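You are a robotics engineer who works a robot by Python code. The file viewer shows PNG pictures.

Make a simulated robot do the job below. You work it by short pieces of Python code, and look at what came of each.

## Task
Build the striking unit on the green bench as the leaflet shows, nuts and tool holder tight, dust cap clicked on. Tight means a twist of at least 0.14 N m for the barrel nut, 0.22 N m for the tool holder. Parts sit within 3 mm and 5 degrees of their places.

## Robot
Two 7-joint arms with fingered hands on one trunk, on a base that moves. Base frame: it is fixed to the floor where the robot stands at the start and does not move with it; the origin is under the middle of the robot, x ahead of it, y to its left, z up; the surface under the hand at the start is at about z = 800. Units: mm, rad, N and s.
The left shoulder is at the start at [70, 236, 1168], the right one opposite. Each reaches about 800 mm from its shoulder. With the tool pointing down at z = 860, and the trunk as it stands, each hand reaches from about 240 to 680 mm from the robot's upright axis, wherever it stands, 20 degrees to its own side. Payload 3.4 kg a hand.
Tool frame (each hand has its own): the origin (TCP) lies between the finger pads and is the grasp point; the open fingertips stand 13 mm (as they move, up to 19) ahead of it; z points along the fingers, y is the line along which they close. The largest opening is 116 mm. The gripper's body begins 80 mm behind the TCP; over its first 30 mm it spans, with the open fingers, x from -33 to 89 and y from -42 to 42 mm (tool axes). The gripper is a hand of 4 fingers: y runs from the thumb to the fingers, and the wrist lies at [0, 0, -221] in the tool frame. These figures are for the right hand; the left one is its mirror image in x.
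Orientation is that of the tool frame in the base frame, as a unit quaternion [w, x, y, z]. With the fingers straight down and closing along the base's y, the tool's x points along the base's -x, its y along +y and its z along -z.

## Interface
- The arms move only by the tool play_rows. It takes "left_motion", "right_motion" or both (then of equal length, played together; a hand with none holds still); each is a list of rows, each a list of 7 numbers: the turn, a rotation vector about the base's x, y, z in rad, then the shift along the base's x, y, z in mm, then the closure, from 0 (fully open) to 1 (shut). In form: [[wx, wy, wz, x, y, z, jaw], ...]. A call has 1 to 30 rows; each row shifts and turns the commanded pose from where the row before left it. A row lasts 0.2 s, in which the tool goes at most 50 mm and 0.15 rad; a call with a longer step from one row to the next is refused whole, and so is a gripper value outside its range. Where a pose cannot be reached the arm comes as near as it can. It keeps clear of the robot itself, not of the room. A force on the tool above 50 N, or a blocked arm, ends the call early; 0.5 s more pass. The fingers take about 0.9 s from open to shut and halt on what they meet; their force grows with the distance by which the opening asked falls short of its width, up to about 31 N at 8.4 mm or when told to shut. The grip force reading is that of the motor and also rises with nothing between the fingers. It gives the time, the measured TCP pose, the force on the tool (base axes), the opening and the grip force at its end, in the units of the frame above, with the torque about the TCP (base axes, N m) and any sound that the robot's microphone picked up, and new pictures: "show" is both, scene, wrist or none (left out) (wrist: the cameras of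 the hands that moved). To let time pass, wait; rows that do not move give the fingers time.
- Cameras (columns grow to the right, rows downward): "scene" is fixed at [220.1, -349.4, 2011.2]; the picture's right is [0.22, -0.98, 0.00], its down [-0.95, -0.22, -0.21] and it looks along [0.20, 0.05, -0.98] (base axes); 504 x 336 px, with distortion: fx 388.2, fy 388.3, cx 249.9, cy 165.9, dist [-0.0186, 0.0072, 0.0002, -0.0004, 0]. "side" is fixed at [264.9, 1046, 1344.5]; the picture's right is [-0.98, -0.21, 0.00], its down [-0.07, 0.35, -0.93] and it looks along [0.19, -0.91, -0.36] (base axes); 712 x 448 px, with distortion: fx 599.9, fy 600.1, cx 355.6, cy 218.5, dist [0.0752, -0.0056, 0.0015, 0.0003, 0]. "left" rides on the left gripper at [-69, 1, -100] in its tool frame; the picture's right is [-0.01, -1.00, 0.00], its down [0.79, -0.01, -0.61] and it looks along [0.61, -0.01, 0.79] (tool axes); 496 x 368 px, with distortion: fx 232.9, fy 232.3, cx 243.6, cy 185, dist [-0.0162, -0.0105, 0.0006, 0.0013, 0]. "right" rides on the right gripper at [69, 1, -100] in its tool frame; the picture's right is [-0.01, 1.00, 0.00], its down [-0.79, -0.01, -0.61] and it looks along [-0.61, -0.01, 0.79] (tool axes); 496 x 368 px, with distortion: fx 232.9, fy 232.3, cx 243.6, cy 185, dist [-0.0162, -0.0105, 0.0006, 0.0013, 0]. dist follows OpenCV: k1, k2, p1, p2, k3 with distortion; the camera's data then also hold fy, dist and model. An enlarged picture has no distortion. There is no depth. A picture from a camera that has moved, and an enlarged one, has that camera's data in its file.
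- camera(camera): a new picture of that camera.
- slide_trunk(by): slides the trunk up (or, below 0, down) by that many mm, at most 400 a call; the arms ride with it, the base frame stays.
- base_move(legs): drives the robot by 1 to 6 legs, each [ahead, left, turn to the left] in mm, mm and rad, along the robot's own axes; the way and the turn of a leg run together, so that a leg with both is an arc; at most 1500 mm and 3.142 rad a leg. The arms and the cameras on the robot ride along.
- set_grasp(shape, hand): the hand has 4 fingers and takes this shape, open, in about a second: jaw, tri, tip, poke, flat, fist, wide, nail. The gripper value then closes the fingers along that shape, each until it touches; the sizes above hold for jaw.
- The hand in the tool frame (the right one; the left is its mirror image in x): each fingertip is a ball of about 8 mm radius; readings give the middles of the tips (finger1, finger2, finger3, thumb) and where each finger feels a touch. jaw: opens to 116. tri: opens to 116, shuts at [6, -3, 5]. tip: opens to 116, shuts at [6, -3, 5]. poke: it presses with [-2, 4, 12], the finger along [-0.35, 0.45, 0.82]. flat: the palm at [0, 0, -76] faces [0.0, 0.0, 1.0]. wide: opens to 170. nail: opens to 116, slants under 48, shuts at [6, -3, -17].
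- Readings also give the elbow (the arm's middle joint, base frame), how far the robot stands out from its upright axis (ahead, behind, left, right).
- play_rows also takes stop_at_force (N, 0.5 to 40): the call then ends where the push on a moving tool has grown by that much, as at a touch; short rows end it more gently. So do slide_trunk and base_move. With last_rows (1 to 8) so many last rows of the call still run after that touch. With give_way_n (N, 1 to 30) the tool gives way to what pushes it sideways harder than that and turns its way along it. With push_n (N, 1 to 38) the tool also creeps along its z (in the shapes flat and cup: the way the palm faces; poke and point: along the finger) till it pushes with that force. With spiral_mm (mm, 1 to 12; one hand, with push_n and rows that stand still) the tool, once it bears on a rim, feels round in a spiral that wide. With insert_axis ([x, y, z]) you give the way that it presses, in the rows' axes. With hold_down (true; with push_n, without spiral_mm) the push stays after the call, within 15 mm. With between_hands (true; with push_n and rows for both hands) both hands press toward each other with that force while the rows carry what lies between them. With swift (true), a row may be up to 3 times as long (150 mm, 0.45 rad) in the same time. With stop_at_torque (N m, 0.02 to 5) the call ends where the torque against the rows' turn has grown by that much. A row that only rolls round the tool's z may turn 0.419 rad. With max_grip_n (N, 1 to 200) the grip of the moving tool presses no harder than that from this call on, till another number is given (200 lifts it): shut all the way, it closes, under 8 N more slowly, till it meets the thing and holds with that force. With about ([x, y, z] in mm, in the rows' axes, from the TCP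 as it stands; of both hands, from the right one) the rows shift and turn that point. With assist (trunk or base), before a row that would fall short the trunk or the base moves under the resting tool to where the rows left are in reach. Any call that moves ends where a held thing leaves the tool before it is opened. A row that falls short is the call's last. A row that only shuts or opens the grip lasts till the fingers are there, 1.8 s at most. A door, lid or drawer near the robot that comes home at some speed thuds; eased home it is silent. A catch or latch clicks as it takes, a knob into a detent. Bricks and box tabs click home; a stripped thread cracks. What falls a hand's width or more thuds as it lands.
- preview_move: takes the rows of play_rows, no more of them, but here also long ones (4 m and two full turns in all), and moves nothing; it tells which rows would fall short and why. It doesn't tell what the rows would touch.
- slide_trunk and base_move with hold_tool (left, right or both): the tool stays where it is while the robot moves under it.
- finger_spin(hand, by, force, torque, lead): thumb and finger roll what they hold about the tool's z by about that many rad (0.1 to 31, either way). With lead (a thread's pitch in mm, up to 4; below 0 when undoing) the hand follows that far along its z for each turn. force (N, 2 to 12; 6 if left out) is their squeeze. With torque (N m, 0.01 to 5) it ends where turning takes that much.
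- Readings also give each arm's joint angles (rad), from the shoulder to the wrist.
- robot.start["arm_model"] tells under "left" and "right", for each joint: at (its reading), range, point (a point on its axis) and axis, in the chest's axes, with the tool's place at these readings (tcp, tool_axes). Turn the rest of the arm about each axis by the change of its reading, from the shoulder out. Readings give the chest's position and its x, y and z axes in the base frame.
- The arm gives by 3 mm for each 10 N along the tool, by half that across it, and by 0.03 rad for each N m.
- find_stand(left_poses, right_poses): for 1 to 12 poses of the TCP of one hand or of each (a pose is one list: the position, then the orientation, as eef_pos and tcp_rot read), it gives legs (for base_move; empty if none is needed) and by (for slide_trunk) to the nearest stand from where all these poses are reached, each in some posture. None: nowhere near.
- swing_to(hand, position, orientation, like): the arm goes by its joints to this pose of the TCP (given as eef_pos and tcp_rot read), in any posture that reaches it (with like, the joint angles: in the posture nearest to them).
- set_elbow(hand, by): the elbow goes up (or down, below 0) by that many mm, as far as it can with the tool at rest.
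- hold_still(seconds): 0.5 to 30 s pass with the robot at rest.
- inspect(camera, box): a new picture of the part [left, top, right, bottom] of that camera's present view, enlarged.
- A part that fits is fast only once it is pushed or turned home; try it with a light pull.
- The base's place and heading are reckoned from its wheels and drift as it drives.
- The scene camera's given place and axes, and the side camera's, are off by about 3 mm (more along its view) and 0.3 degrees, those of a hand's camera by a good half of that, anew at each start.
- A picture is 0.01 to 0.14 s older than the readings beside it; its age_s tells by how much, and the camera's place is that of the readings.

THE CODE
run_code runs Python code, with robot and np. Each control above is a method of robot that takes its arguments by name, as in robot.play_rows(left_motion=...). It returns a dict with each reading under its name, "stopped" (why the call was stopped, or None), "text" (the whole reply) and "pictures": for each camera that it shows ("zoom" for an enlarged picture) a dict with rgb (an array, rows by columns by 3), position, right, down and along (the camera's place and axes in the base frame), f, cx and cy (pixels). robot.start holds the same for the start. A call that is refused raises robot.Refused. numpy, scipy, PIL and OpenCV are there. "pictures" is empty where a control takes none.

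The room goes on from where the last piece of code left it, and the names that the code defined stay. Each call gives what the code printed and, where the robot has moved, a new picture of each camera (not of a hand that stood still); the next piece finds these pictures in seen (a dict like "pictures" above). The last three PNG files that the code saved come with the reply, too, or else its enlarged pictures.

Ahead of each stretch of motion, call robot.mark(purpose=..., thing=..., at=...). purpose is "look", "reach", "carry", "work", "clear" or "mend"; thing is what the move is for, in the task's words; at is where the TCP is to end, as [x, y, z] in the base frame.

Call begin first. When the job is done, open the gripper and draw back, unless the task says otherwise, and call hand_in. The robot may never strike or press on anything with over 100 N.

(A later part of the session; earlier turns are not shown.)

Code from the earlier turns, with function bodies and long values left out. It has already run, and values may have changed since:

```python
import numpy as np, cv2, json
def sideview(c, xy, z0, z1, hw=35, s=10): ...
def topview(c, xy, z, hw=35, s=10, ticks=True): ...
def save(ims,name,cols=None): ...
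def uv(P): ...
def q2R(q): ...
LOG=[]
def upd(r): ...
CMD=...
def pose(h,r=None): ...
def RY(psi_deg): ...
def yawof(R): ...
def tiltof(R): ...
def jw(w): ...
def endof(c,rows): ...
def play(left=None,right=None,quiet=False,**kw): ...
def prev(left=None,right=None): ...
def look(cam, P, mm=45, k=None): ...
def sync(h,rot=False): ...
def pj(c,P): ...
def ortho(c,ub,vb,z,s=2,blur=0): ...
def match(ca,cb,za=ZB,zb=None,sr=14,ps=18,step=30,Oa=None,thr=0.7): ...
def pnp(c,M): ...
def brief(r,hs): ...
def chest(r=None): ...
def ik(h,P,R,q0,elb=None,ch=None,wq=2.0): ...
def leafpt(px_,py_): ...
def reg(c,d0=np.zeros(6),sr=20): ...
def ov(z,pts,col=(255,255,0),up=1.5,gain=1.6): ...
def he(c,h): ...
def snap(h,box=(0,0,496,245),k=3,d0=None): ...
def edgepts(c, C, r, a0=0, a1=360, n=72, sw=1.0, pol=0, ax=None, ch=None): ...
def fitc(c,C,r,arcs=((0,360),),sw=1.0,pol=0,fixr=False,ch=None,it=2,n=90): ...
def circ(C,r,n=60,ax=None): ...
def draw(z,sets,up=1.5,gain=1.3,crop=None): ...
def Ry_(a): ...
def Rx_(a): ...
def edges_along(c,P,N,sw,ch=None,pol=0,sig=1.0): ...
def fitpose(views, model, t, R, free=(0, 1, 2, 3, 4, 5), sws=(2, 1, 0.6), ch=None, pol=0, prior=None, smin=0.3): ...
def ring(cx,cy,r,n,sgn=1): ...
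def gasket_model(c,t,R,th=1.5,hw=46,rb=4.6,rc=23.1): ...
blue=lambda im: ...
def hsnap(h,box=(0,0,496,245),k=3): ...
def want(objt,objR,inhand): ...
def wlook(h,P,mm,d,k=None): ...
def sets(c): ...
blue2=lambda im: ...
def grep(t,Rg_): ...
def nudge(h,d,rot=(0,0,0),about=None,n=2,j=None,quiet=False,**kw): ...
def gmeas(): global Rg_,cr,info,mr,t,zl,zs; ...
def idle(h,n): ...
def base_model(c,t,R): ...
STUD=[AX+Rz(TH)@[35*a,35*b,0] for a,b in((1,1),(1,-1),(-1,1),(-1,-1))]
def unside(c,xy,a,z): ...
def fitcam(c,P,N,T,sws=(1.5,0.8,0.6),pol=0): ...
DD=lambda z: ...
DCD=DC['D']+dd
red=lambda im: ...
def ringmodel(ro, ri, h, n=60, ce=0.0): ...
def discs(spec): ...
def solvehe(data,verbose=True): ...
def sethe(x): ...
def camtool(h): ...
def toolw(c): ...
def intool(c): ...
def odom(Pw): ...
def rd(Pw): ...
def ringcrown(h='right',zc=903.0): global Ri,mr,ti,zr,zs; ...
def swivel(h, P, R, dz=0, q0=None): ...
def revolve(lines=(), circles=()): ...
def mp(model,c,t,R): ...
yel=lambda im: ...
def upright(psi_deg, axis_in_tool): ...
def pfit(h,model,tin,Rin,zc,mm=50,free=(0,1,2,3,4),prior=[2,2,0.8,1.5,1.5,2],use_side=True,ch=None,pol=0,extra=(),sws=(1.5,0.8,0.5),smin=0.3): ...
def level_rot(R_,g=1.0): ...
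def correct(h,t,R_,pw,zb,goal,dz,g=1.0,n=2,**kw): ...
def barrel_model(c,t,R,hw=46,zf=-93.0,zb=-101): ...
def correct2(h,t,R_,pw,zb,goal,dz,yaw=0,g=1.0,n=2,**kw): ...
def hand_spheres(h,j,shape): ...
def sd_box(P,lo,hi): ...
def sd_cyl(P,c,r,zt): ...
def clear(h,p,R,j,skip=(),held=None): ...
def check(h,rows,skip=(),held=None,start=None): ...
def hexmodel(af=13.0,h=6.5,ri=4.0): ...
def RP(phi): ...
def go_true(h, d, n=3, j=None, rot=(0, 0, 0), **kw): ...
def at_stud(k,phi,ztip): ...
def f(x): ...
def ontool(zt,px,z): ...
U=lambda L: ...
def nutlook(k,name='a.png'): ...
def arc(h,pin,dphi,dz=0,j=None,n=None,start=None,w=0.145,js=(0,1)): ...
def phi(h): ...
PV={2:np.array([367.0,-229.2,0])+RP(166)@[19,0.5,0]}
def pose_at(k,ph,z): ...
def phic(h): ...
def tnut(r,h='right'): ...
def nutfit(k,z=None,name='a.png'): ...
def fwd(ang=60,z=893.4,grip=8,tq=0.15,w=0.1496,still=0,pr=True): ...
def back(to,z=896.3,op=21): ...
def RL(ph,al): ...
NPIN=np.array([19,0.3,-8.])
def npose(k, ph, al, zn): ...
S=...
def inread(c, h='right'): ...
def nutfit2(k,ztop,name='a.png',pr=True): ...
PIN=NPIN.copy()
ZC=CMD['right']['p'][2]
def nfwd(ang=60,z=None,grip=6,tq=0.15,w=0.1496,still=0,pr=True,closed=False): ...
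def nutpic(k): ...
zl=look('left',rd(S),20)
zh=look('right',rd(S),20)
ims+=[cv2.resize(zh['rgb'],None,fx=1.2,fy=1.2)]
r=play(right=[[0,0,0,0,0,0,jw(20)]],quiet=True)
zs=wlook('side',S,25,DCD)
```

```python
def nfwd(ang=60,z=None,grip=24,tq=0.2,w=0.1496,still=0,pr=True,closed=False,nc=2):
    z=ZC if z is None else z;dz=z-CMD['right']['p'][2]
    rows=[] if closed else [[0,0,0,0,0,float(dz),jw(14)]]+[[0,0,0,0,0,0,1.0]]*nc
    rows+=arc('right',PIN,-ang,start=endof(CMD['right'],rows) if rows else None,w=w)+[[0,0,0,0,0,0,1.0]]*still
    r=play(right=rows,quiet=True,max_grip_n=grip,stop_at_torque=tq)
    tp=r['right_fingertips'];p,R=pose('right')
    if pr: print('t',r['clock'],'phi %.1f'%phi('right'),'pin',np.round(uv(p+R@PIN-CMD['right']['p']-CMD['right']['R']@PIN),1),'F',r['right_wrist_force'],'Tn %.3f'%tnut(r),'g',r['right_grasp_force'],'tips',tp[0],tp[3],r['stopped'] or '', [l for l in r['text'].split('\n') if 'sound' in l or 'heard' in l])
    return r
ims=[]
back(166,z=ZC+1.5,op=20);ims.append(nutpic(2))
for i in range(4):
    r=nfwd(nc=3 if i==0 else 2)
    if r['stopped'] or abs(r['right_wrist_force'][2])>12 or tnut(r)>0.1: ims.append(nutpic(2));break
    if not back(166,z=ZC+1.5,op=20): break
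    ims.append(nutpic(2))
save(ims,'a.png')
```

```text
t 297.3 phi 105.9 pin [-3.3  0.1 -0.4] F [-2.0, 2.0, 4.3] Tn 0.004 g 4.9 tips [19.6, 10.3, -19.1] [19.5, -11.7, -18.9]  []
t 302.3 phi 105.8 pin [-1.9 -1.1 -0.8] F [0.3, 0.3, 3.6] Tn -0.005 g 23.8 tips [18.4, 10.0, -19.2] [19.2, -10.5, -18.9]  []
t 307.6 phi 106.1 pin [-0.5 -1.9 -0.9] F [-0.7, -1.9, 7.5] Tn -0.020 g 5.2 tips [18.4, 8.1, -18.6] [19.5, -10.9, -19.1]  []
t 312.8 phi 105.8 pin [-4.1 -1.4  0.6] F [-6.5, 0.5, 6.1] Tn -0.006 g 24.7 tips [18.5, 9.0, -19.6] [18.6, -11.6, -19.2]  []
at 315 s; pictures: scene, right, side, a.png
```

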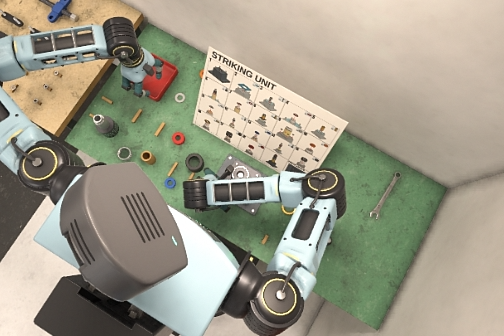

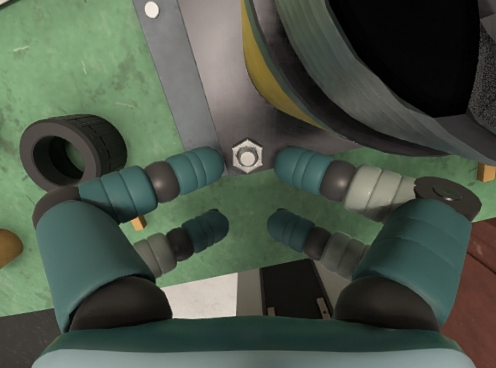

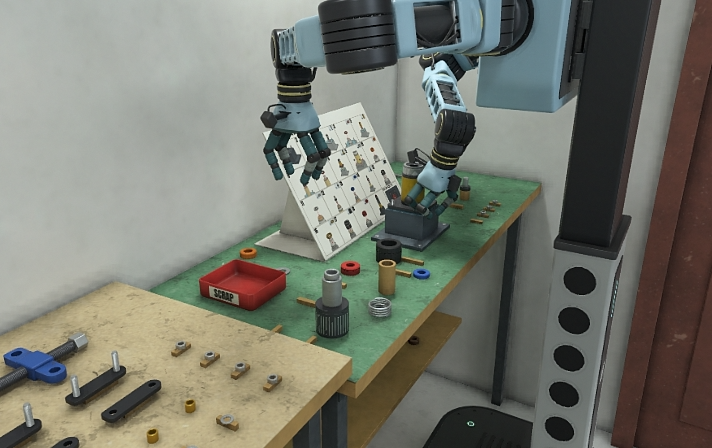

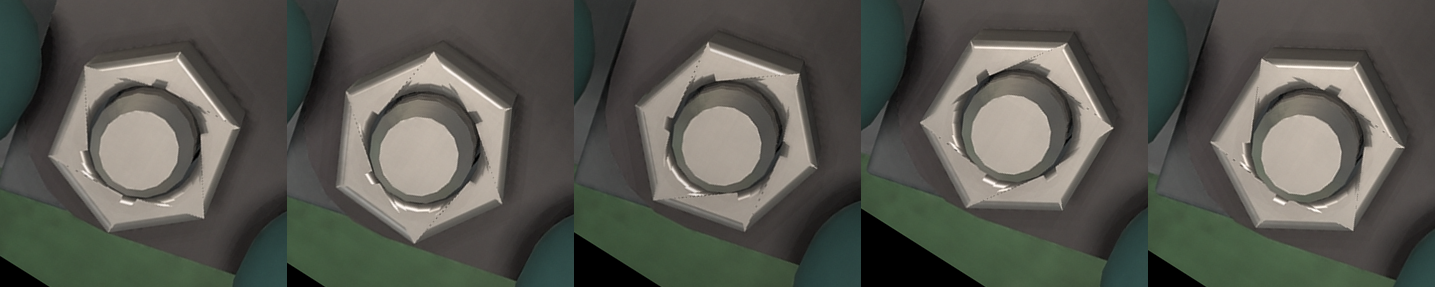

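```python
def tmean(n=6,h='right'):
    # torque about the pinch from several readings at rest
    out=[]
    for i in range(n):
        r=upd(robot.hold_still(seconds=0.5));out.append(tnut(r,h))
    return np.round(out,3)
print([k for k in LOG[-1].keys()])
r=play(right=[[0,0,0,0,0,float(ZC-CMD['right']['p'][2]),jw(14)]]+[[0,0,0,0,0,0,1.0]]*3,max_grip_n=26)
zh=look('right',rd(S),20);ims=[cv2.resize(zh['rgb'],None,fx=1.2,fy=1.2)]
r=nfwd(grip=26,closed=True,still=2,tq=0.2,w=0.08);print([l for l in r['text'].split('\n') if 'mean' in l])
zh=look('right',rd(S),20);ims+=[cv2.resize(zh['rgb'],None,fx=1.2,fy=1.2)]
zs=wlook('side',S,25,DCD);ims.append(sideview(zs,STUD[2][:2],875,905,hw=20,s=14))
save(ims,'a.png',3)
```

```text
['stopped', 'text', 'clock', 'left_eef_pos', 'left_tcp_rot', 'left_wrist_force', 'left_wrist_torque', 'left_width', 'left_grasp_force', 'left_shape', 'left_fingertips', 'left_joint angles', 'left_elbow', 'right_eef_pos', 'right_tcp_rot', 'right_wrist_force', 'right_wrist_torque', 'right_width', 'right_grasp_force', 'right_shape', 'right_fingertips', 'right_joint angles', 'right_elbow', "right joints allow a turn about the tool's z of", 'trunk travel left (down, up)', 'robot x, y, heading', 'stands out', 'chest position', 'chest axes']
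left_mean force: [-0.05, -0.13, 0.12]
right_mean force: [-0.44, -1.17, 0.9]
right t 316.7 p [ 369.5 -232.   868.2] d_cmd [-1.21 -1.47 -1.6 ] yaw 147.86 tilt [13.55 -8.27] F [-1.3, -1.6, 1.1] T [-0.02, -0.01, -0.03] w 3.0 g 26.1
   tips [[19.0, 7.7, -16.7], [-19.0, 4.4, -18.6], [-18.8, -3.8, -18.7], [18.4, -12.4, -18.5]] touch [[20.4, 4.7, -9.8], None, None, [17.5, -9.4, -11.2]] q [1.141, 0.103, -2.084, 2.03, -2.419, 1.522, 0.84] elb uv [ 493.7 -353.7 1177.1]
t 320.0 phi 106.1 pin [-2.7 -1.5 -1.2] F [-4.1, -1.0, 1.4] Tn 0.035 g 25.7 tips [19.0, 7.7, -16.7] [19.2, -10.7, -19.3]  []
['left_mean force: [-0.27, -0.15, -0.01]', 'right_mean force: [-4.27, -0.6, 1.45]']
at 320 s; pictures: scene, right, side, a.png
```

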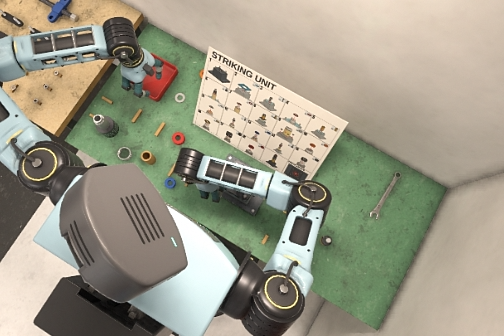

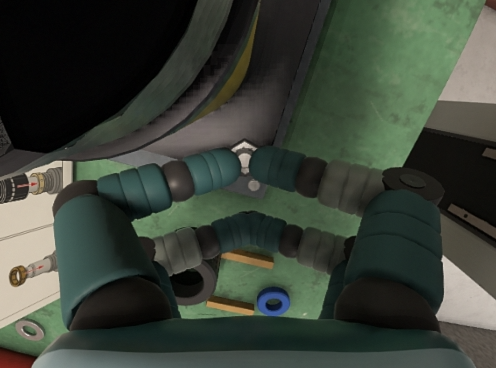

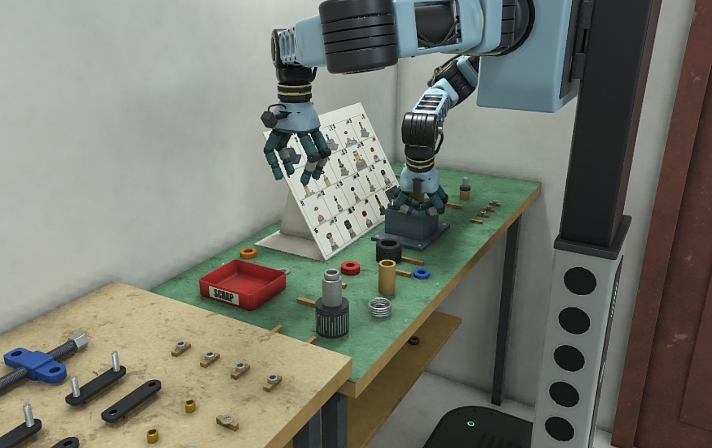

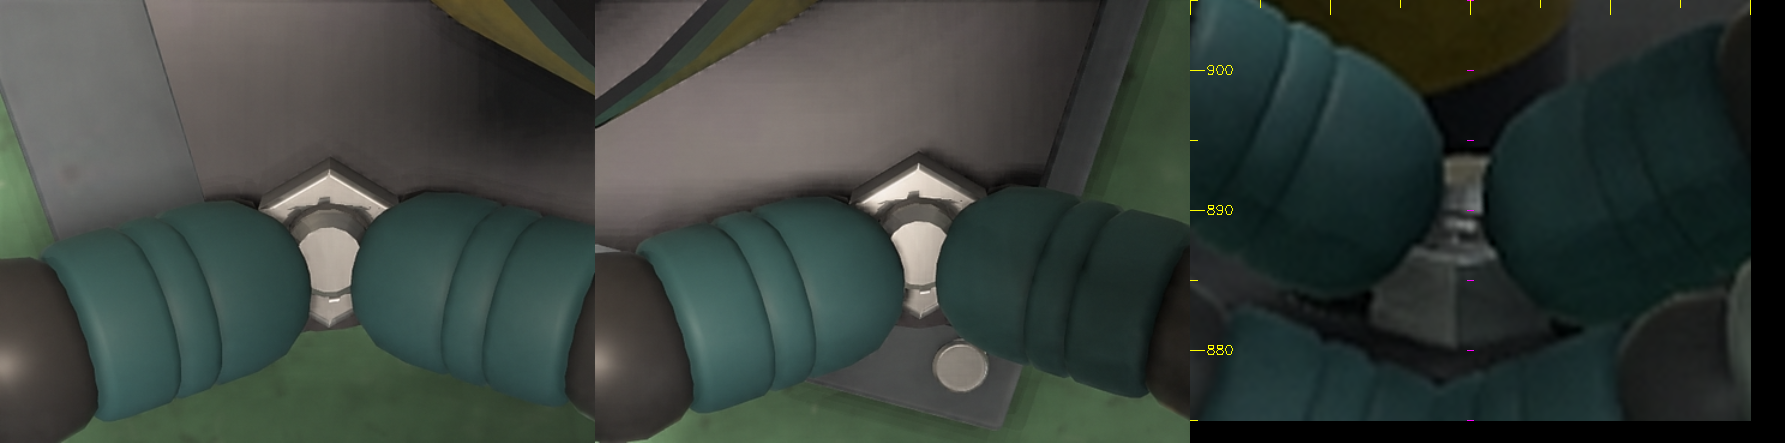

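```python
def grip_nut(grip=26,z=None,nc=3):
    z=ZC if z is None else z
    p,R=pose('right');res=(p+R@PIN)-(CMD['right']['p']+CMD['right']['R']@PIN);res[2]=0;c=-0.7*res
    r=play(right=[[0,0,0,float(c[0]),float(c[1]),float(z-CMD['right']['p'][2]),jw(14)]]+[[0,0,0,0,0,0,1.0]]*nc,max_grip_n=grip,quiet=True)
    return c,r
def turn_nut(c,ang=60,w=0.1496,tq=0.2,still=2,grip=26):
    rows=arc('right',PIN,-ang,w=w);n=min(3,len(rows))
    for i in range(n): rows[i][3]-=float(c[0]/n);rows[i][4]-=float(c[1]/n)
    c0=dict(CMD['right'])
    r=play(right=rows+[[0,0,0,0,0,0,1.0]]*still,quiet=True,stop_at_torque=tq)
    tp=r['right_fingertips'];p,R=pose('right')
    print('t',r['clock'],'phi %.1f'%phi('right'),'pin',np.round(uv(p+R@PIN-CMD['right']['p']-CMD['right']['R']@PIN),1),'F',r['right_wrist_force'],'Tn %.3f'%tnut(r),'g',r['right_grasp_force'],'tips',tp[0],tp[3],r['stopped'] or '', [l for l in r['text'].split('\n') if 'sound' in l or 'heard' in l])
    return r
def hp(k): return cv2.resize(look('right',rd(STUD[k]+[0,0,891]),20)['rgb'],None,fx=1.2,fy=1.2)
back(166,z=ZC+1.5,op=20)
c,r=grip_nut();print(r['right_grasp_force'],r['right_fingertips']);ims=[hp(2)]
r=turn_nut(c,w=0.08);ims.append(hp(2))
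zs=wlook('side',S,25,DCD);ims.append(sideview(zs,STUD[2][:2],875,905,hw=20,s=14))
save(ims,'a.png',3)
```

```text
4.9 [[19.0, 10.7, -18.9], [-19.0, 4.9, -17.9], [-18.9, -5.5, -17.5], [19.2, -8.9, -17.5]]
t 327.8 phi 106.1 pin [ 0.6 -0.4  0.7] F [0.7, 0.4, 4.1] Tn -0.011 g 4.4 tips [19.0, 10.7, -18.9] [19.2, -8.9, -17.5]  []
at 328 s; pictures: scene, side, a.png
```

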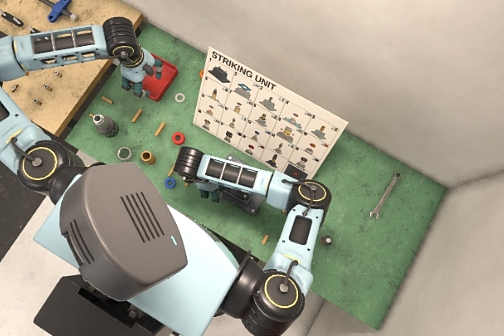

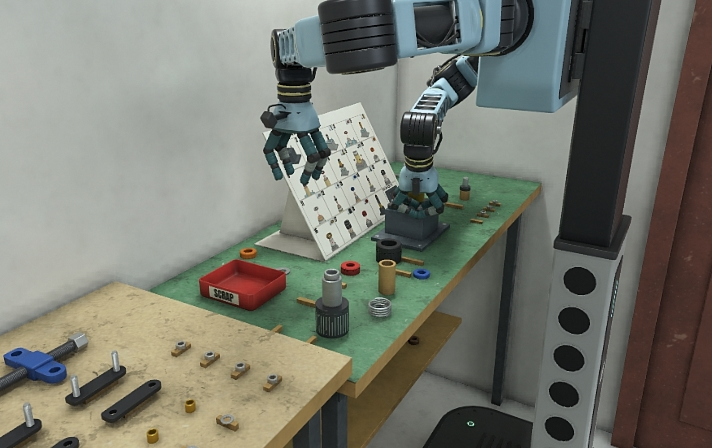

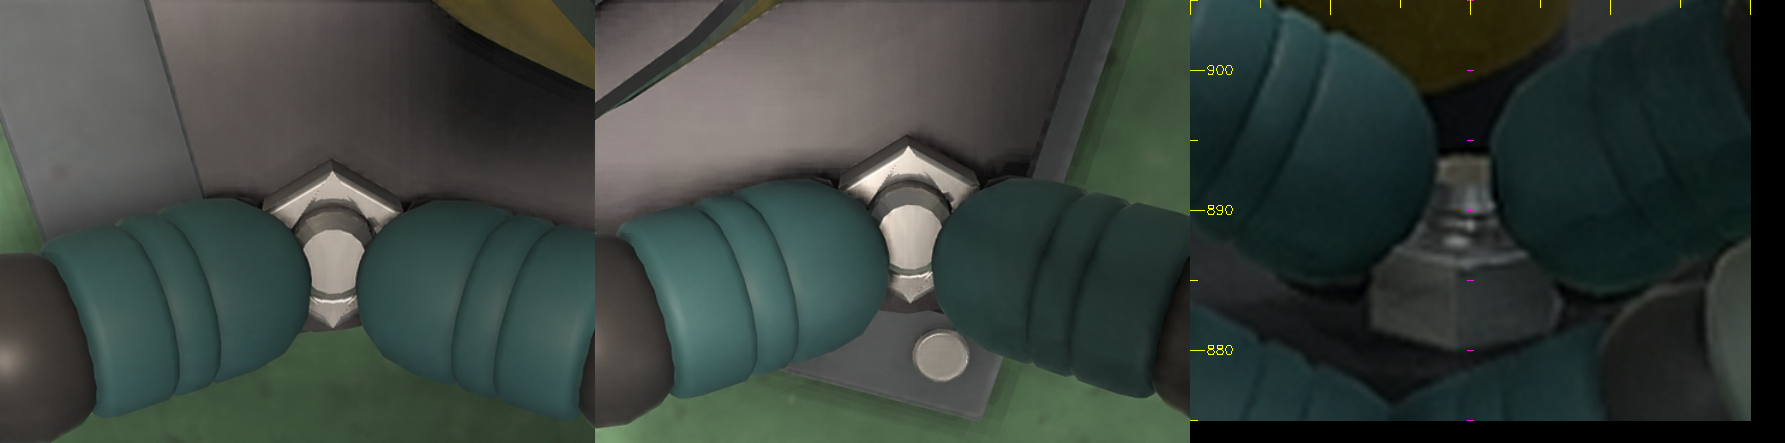

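```python
back(166,z=ZC+1.5,op=20)
c,r=grip_nut();print(r['right_grasp_force'],r['right_fingertips'],r['right_wrist_force'])
if r['right_grasp_force']<15:
    r=play(right=[[0,0,0,0,0,0,1.0]]*2,max_grip_n=28,quiet=True);print('again',r['right_grasp_force'],r['right_fingertips'])
ims=[hp(2)]
r=turn_nut(c,w=0.08);ims.append(hp(2))
zs=wlook('side',S,25,DCD);ims.append(sideview(zs,STUD[2][:2],875,905,hw=20,s=14))
save(ims,'a.png',3)
```

```text
5.0 [[18.5, 11.1, -19.0], [-19.3, 5.8, -18.2], [-18.5, -5.6, -17.8], [18.4, -9.0, -19.2]] [0.1, -0.2, 3.9]
again 5.2 [[18.5, 11.1, -19.0], [-19.3, 5.8, -18.2], [-18.5, -5.6, -17.8], [18.4, -9.0, -19.2]]
t 335.5 phi 105.8 pin [ 0.5 -0.9  0. ] F [1.4, -0.1, 3.7] Tn -0.013 g 5.3 tips [18.5, 11.1, -19.0] [18.4, -9.0, -19.2]  []
at 335 s; pictures: scene, side, a.png
```

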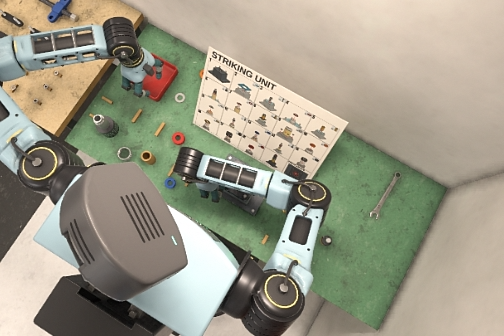

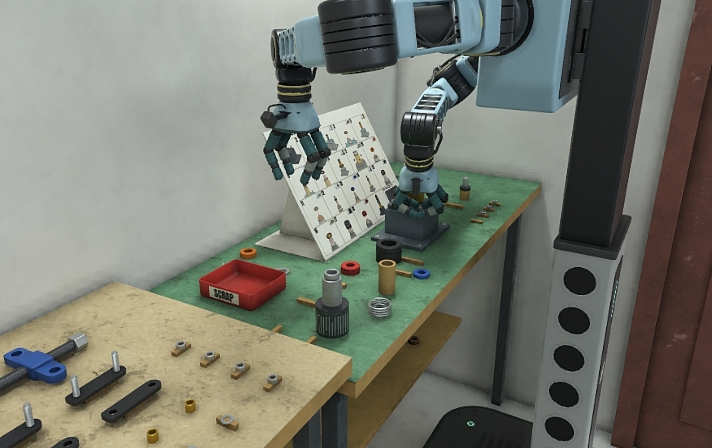

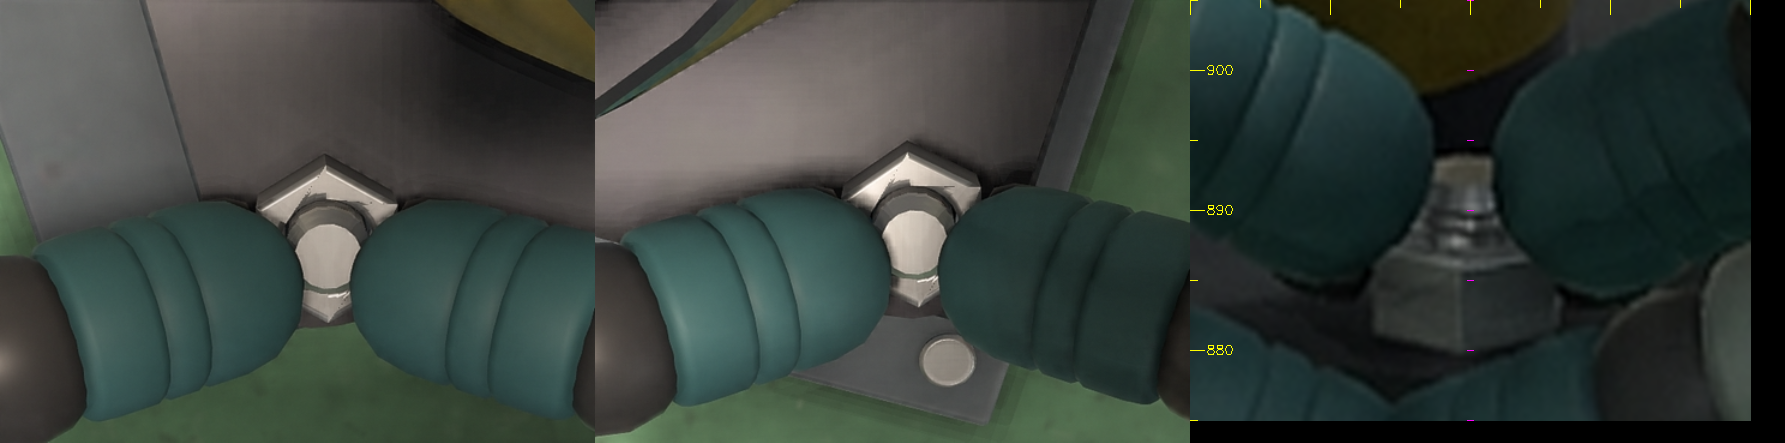

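```python
back(166,z=ZC+2.2,op=20)
c,r=grip_nut(z=ZC+2.2,grip=28);print(r['right_grasp_force'],r['right_fingertips'],r['right_wrist_force'],r['right_touch'])
ims=[hp(2)]
r=turn_nut(c,w=0.08);ims.append(hp(2))
zs=wlook('side',S,25,DCD);ims.append(sideview(zs,STUD[2][:2],875,905,hw=20,s=14))
save(ims,'a.png',3)
```

```text
12.8 [[18.8, 11.5, -17.5], [-18.6, 5.9, -19.8], [-19.1, -6.0, -18.9], [18.7, -7.7, -18.0]] [1.3, 0.5, 3.3] [[15.1, 8.0, -9.6], None, None, [20.1, -5.0, -10.1]]
t 343.5 phi 105.5 pin [ 0.8 -0.8 -1.1] F [1.2, 1.4, 3.2] Tn 0.012 g 28.3 tips [18.8, 11.5, -17.5] [18.7, -7.7, -18.0]  []
at 343 s; pictures: scene, side, a.png
```

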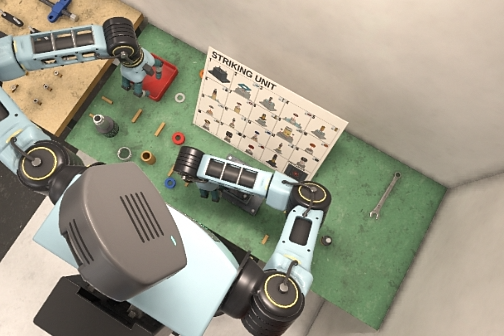

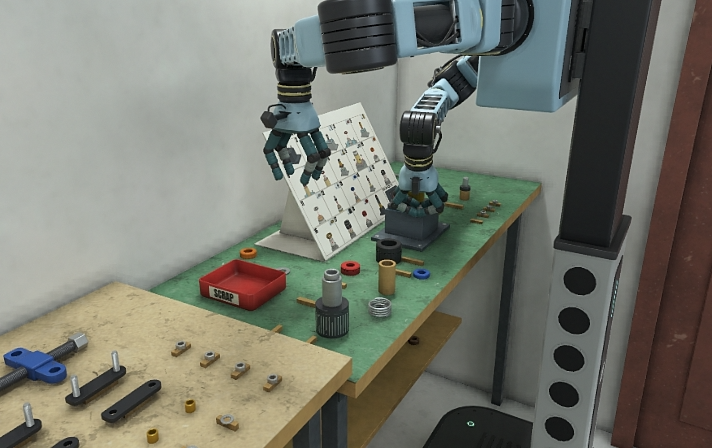

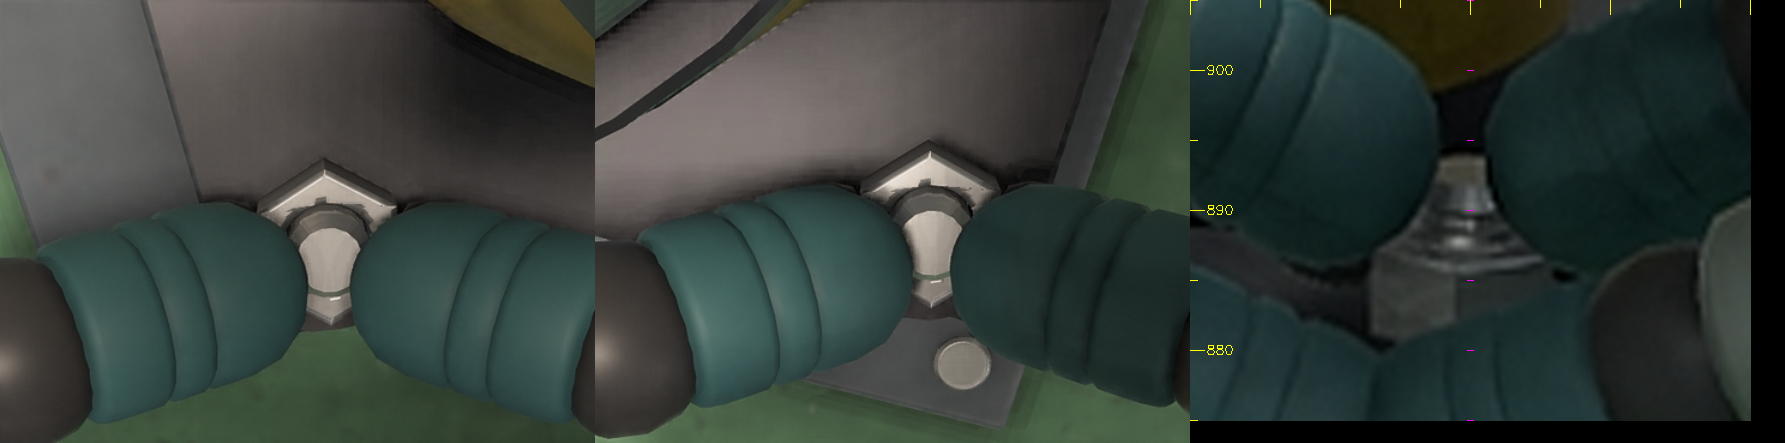

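```python
ims=[]
for i in range(3):
    if not back(166,z=ZC+2.2,op=20): break
    c,r=grip_nut(z=ZC+2.2,grip=28);g0=r['right_grasp_force']
    a=hp(2);r=turn_nut(c,w=0.1);ims+=[a,hp(2)];print('   g0',g0)
    if r['stopped'] or tnut(r)>0.07: break
zs=wlook('side',S,25,DCD);ims.append(sideview(zs,STUD[2][:2],875,905,hw=20,s=14))
save([i[100:400,150:480] for i in ims[:-1]]+[ims[-1]],'a.png',3)
```

```text
t 351.0 phi 105.9 pin [-0.1 -1.7 -1.4] F [-0.6, 0.8, 4.2] Tn 0.040 g 28.2 tips [19.1, 10.4, -17.5] [19.0, -9.5, -18.6]  []
   g0 10.8
t 359.8 phi 106.0 pin [ 0.3 -1.1 -1.7] F [0.9, 1.5, 4.2] Tn 0.027 g 28.0 tips [18.7, 9.4, -17.6] [19.3, -8.3, -17.3]  []
   g0 13.7
t 368.4 phi 106.0 pin [ 0.1 -0.7  1.4] F [-1.9, 0.7, 8.1] Tn 0.061 g 27.5 tips [18.9, 7.4, -18.7] [19.5, -7.2, -20.0]  []
   g0 22.7
at 368 s; pictures: scene, side, a.png
```

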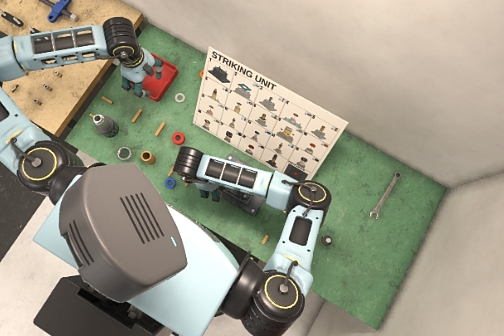

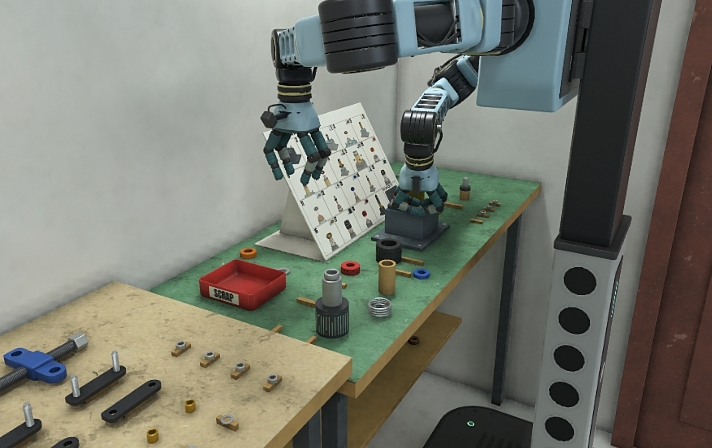

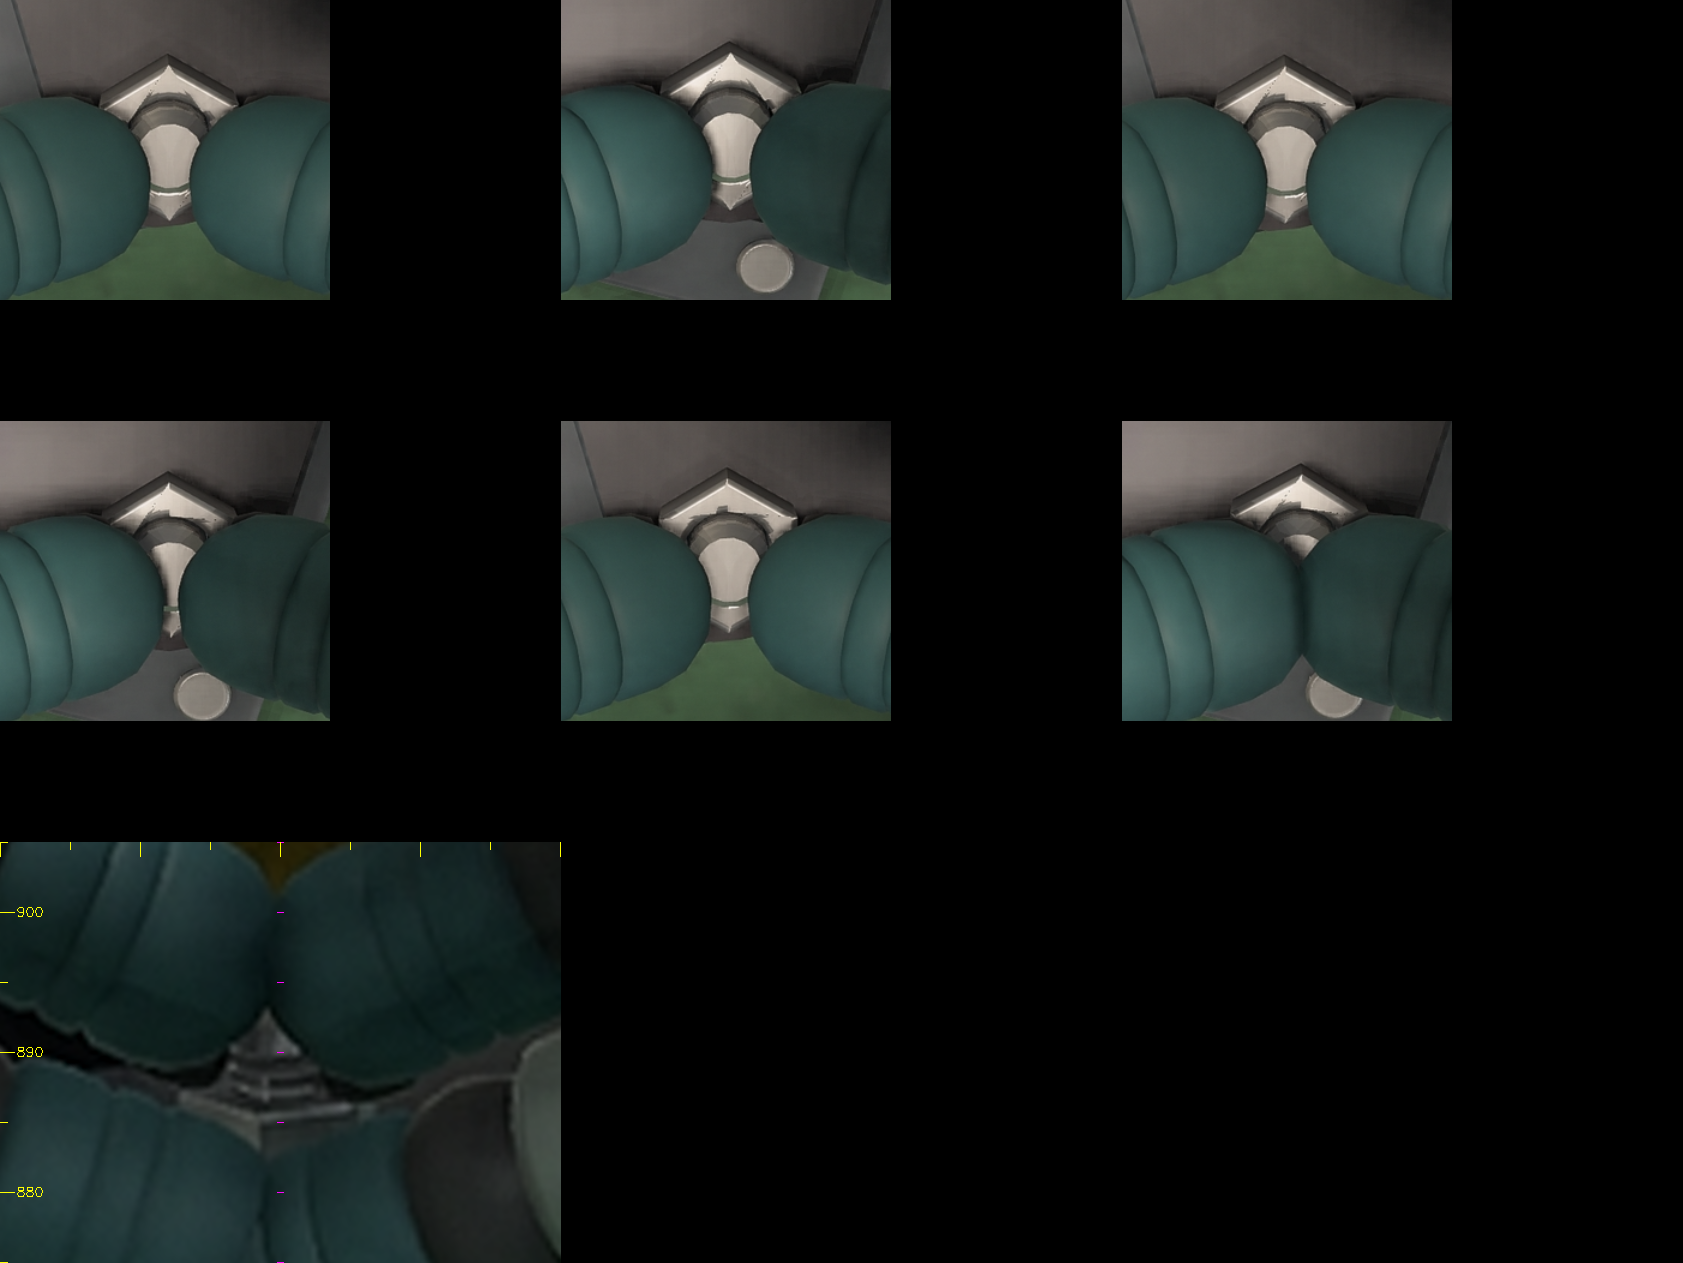

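```python
r=play(right=[[0,0,0,0,0,-1.0,jw(22)]],quiet=True)
zs=wlook('side',S,25,DCD);zl=look('left',rd(S),16)
ims=[sideview(zs,STUD[2][:2],868,900,hw=22,s=18),cv2.resize(zl['rgb'],None,fx=1.6,fy=1.6,interpolation=cv2.INTER_CUBIC)]
zs2=wlook('side',STUD[0]+[0,0,885],25,DCD);ims+=[sideview(zs2,STUD[0][:2],868,900,hw=22,s=18),hp(2)]
save([np.clip(i*1.4,0,255).astype(np.uint8) for i in ims],'a.png',2)
```

```text
at 369 s; pictures: scene, right, side, a.png
```

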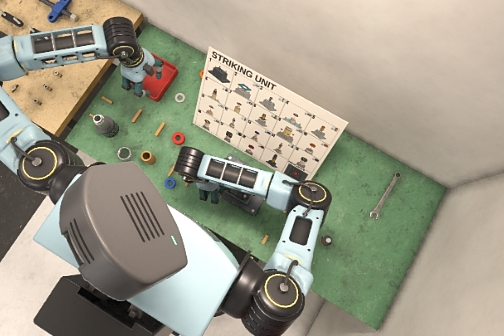

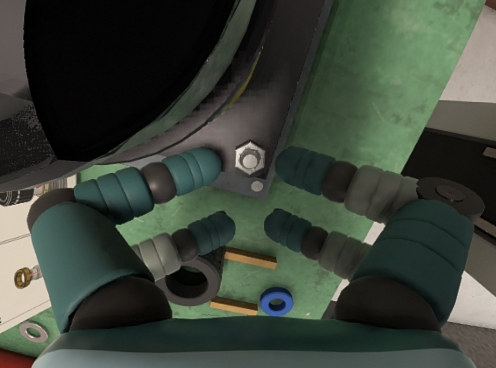

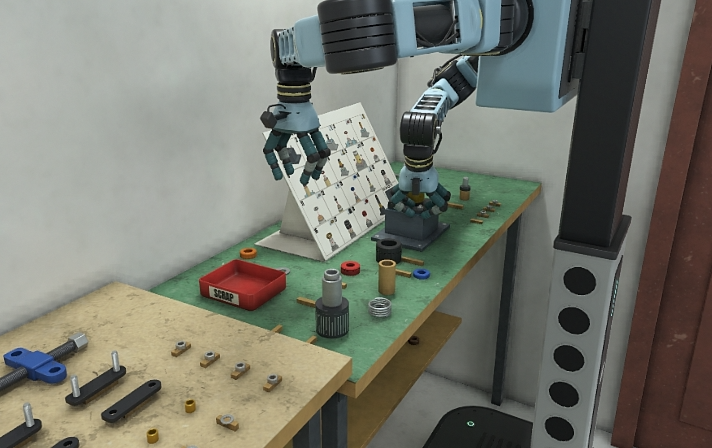

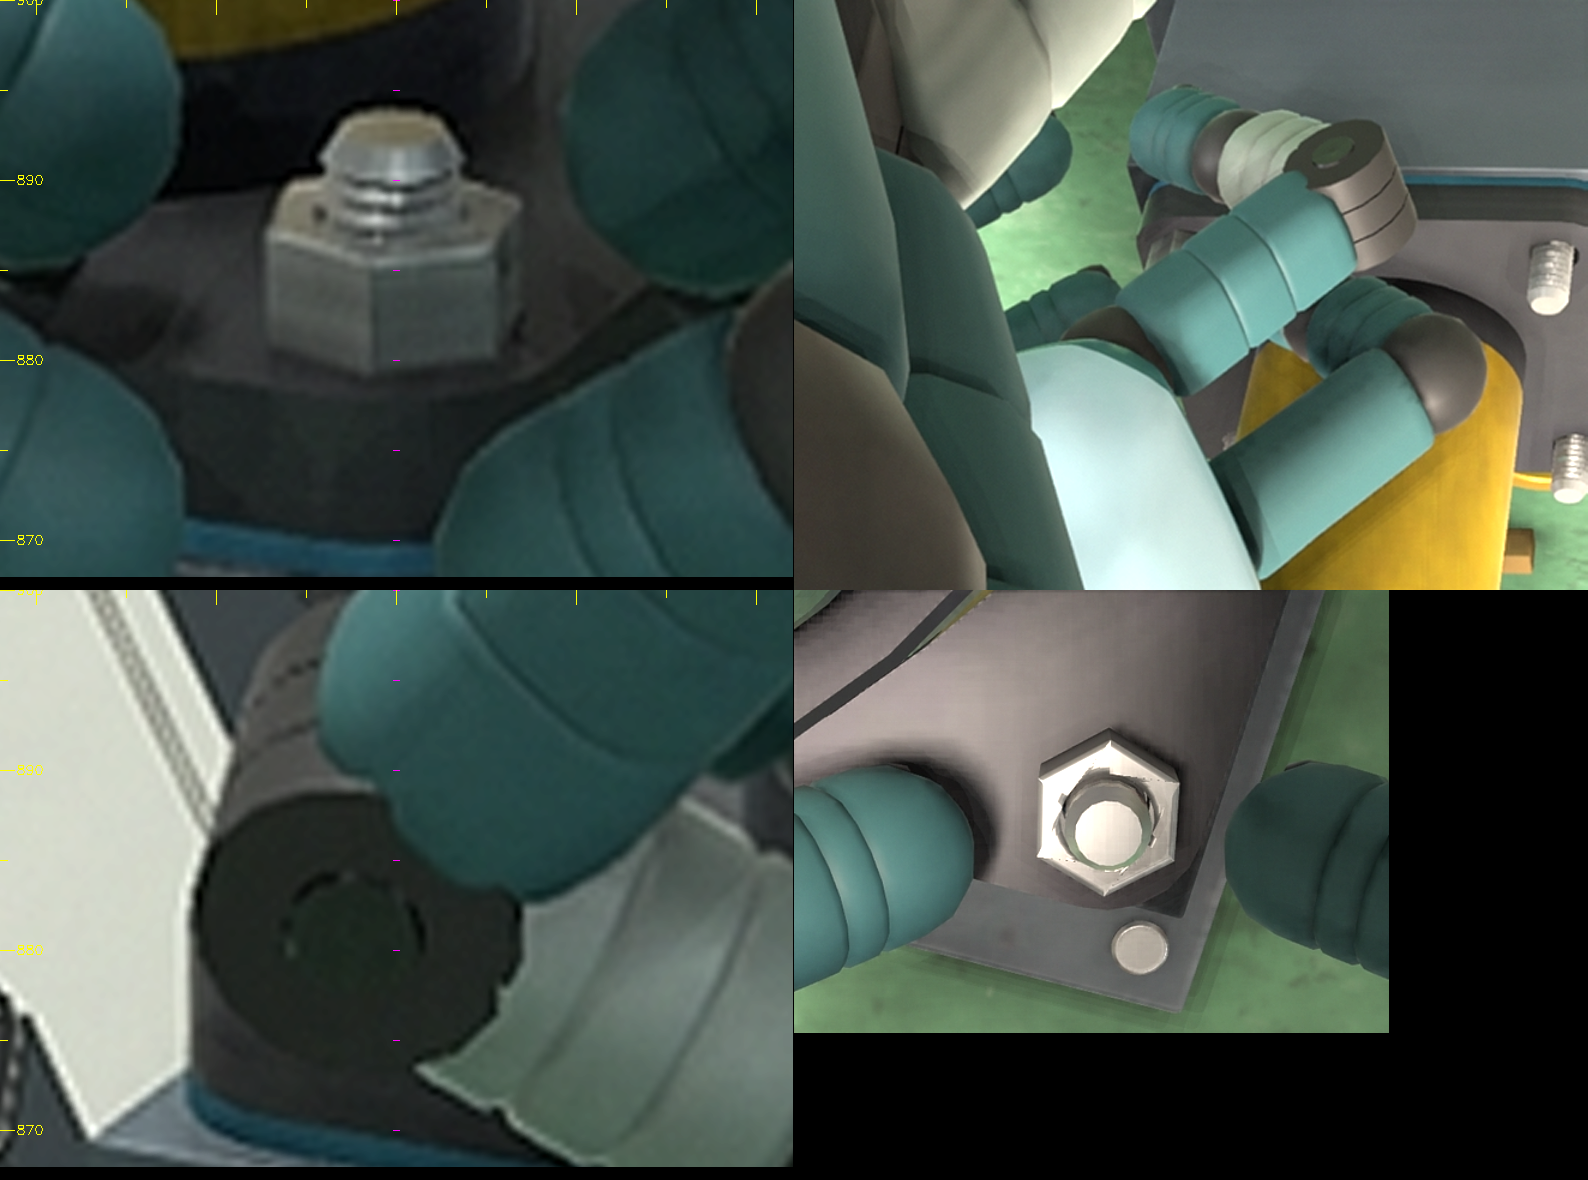

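```python
back(166,z=ZC+1.2,op=20)
c,r=grip_nut(z=ZC+1.0,grip=200,nc=6);print(r['right_grasp_force'],r['right_fingertips'],r['right_wrist_force'],r['right_touch'],'Tn',tnut(r))
ims=[hp(2)]
if r['right_grasp_force']>12:
    for i in range(4):
        r=turn_nut(c if i==0 else np.zeros(3),ang=5,w=0.03,tq=0.3,still=2);ims.append(hp(2))
        if r['stopped'] or tnut(r)>0.22: break
save([i[100:400,150:480] for i in ims],'a.png',5)
```

```text
14.0 [[18.5, 9.1, -18.1], [-18.7, 5.8, -20.9], [-19.2, -5.9, -19.2], [19.7, -9.9, -18.0]] [-0.1, -0.5, 2.4] [[19.5, 6.1, -10.9], None, None, [15.9, -7.5, -11.6]] Tn 0.007562145963910067
t 375.7 phi 160.9 pin [-0.2 -1.6 -0.5] F [-1.1, 1.8, 4.1] Tn 0.038 g 27.6 tips [18.5, 9.1, -18.1] [19.7, -9.9, -18.0]  []
t 376.9 phi 155.7 pin [-0.5 -2.5 -0.3] F [-0.1, -1.8, 5.0] Tn 0.022 g 30.7 tips [18.9, 8.0, -17.8] [19.0, -8.7, -19.6]  []
t 378.0 phi 151.0 pin [-0.8 -2.5 -1.7] F [-1.3, -0.1, 3.5] Tn 0.067 g 30.7 tips [18.9, 8.0, -17.8] [19.0, -8.7, -19.6]  []
t 379.1 phi 146.1 pin [-0.2 -3.  -0.3] F [-3.0, -1.1, 3.4] Tn 0.019 g 31.2 tips [18.9, 8.0, -17.8] [19.0, -8.7, -19.6]  []
at 379 s; pictures: scene, right, side, a.png
```

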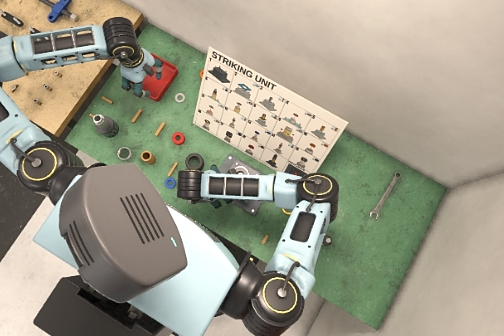

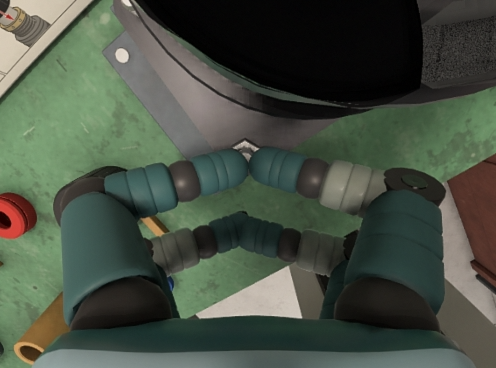

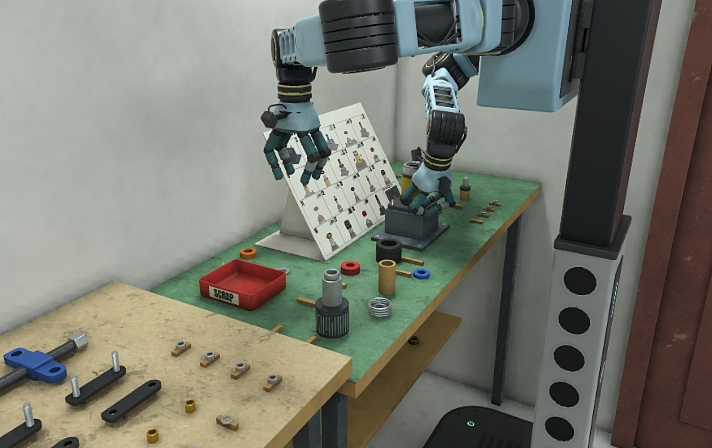

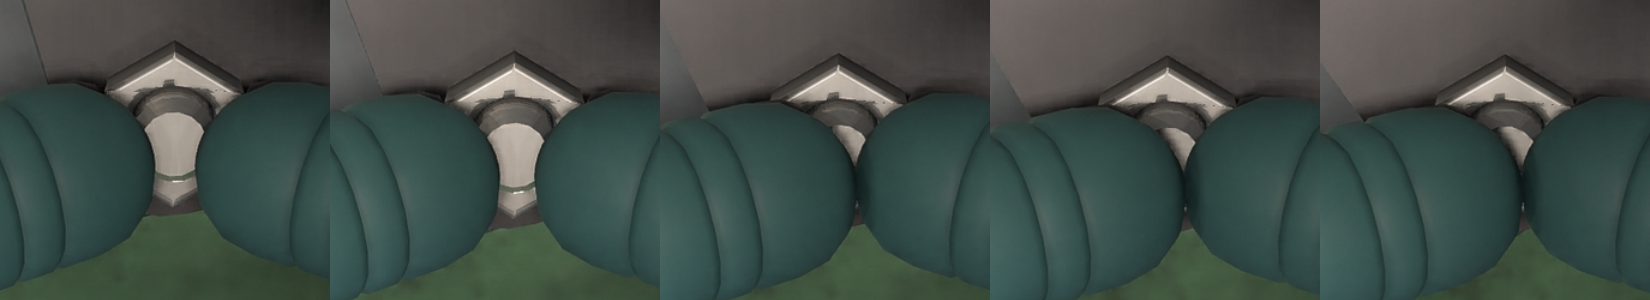

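```python
r=play(right=[[0,0,0,0,0,0,jw(17)],[0,0,0,0,0,-2.0,jw(17)]],quiet=True)
c,r=grip_nut(z=ZC-1.0,grip=22,nc=5);print(r['right_grasp_force'],r['right_fingertips'],r['right_wrist_force'],r['right_touch'],'Tn',tnut(r))
ims=[hp(2)]
for i in range(4):
    r=turn_nut(c if i==0 else np.zeros(3),ang=10,w=0.06,tq=0.25,still=2);ims.append(hp(2))
    if r['stopped'] or tnut(r)>0.2: break
save([i[100:400,150:480] for i in ims],'a.png',5)
```

```text
22.5 [[19.4, 11.2, -18.9], [-19.4, 4.1, -20.2], [-18.8, -3.7, -19.8], [19.6, -8.9, -18.2]] [0.6, -0.8, 4.3] [[19.6, 6.7, -11.5], None, None, [16.8, -5.5, -10.7]] Tn 4.870052318870551e-05
t 384.7 phi 135.9 pin [ 0.4 -1.2 -0.8] F [2.0, 3.1, 0.2] Tn 0.029 g 22.2 tips [19.1, 9.3, -18.3] [19.6, -8.9, -18.2]  []
t 385.7 phi 125.8 pin [-1.  -2.  -2.1] F [0.8, 1.5, 4.2] Tn 0.101 g 21.6 tips [19.1, 9.3, -18.3] [19.6, -8.9, -18.2]  []
t 386.8 phi 116.1 pin [-0.3 -1.6 -1.3] F [-1.2, 0.2, 4.4] Tn 0.079 g 22.3 tips [19.1, 9.3, -18.3] [19.6, -8.9, -18.2]  []
t 388.5 phi 105.6 pin [ 1.1 -2.5  0.8] F [0.9, -3.0, 8.8] Tn -0.017 g 21.8 tips [19.5, 8.0, -20.5] [18.7, -6.3, -20.1]  []
at 388 s; pictures: scene, right, side, a.png
```

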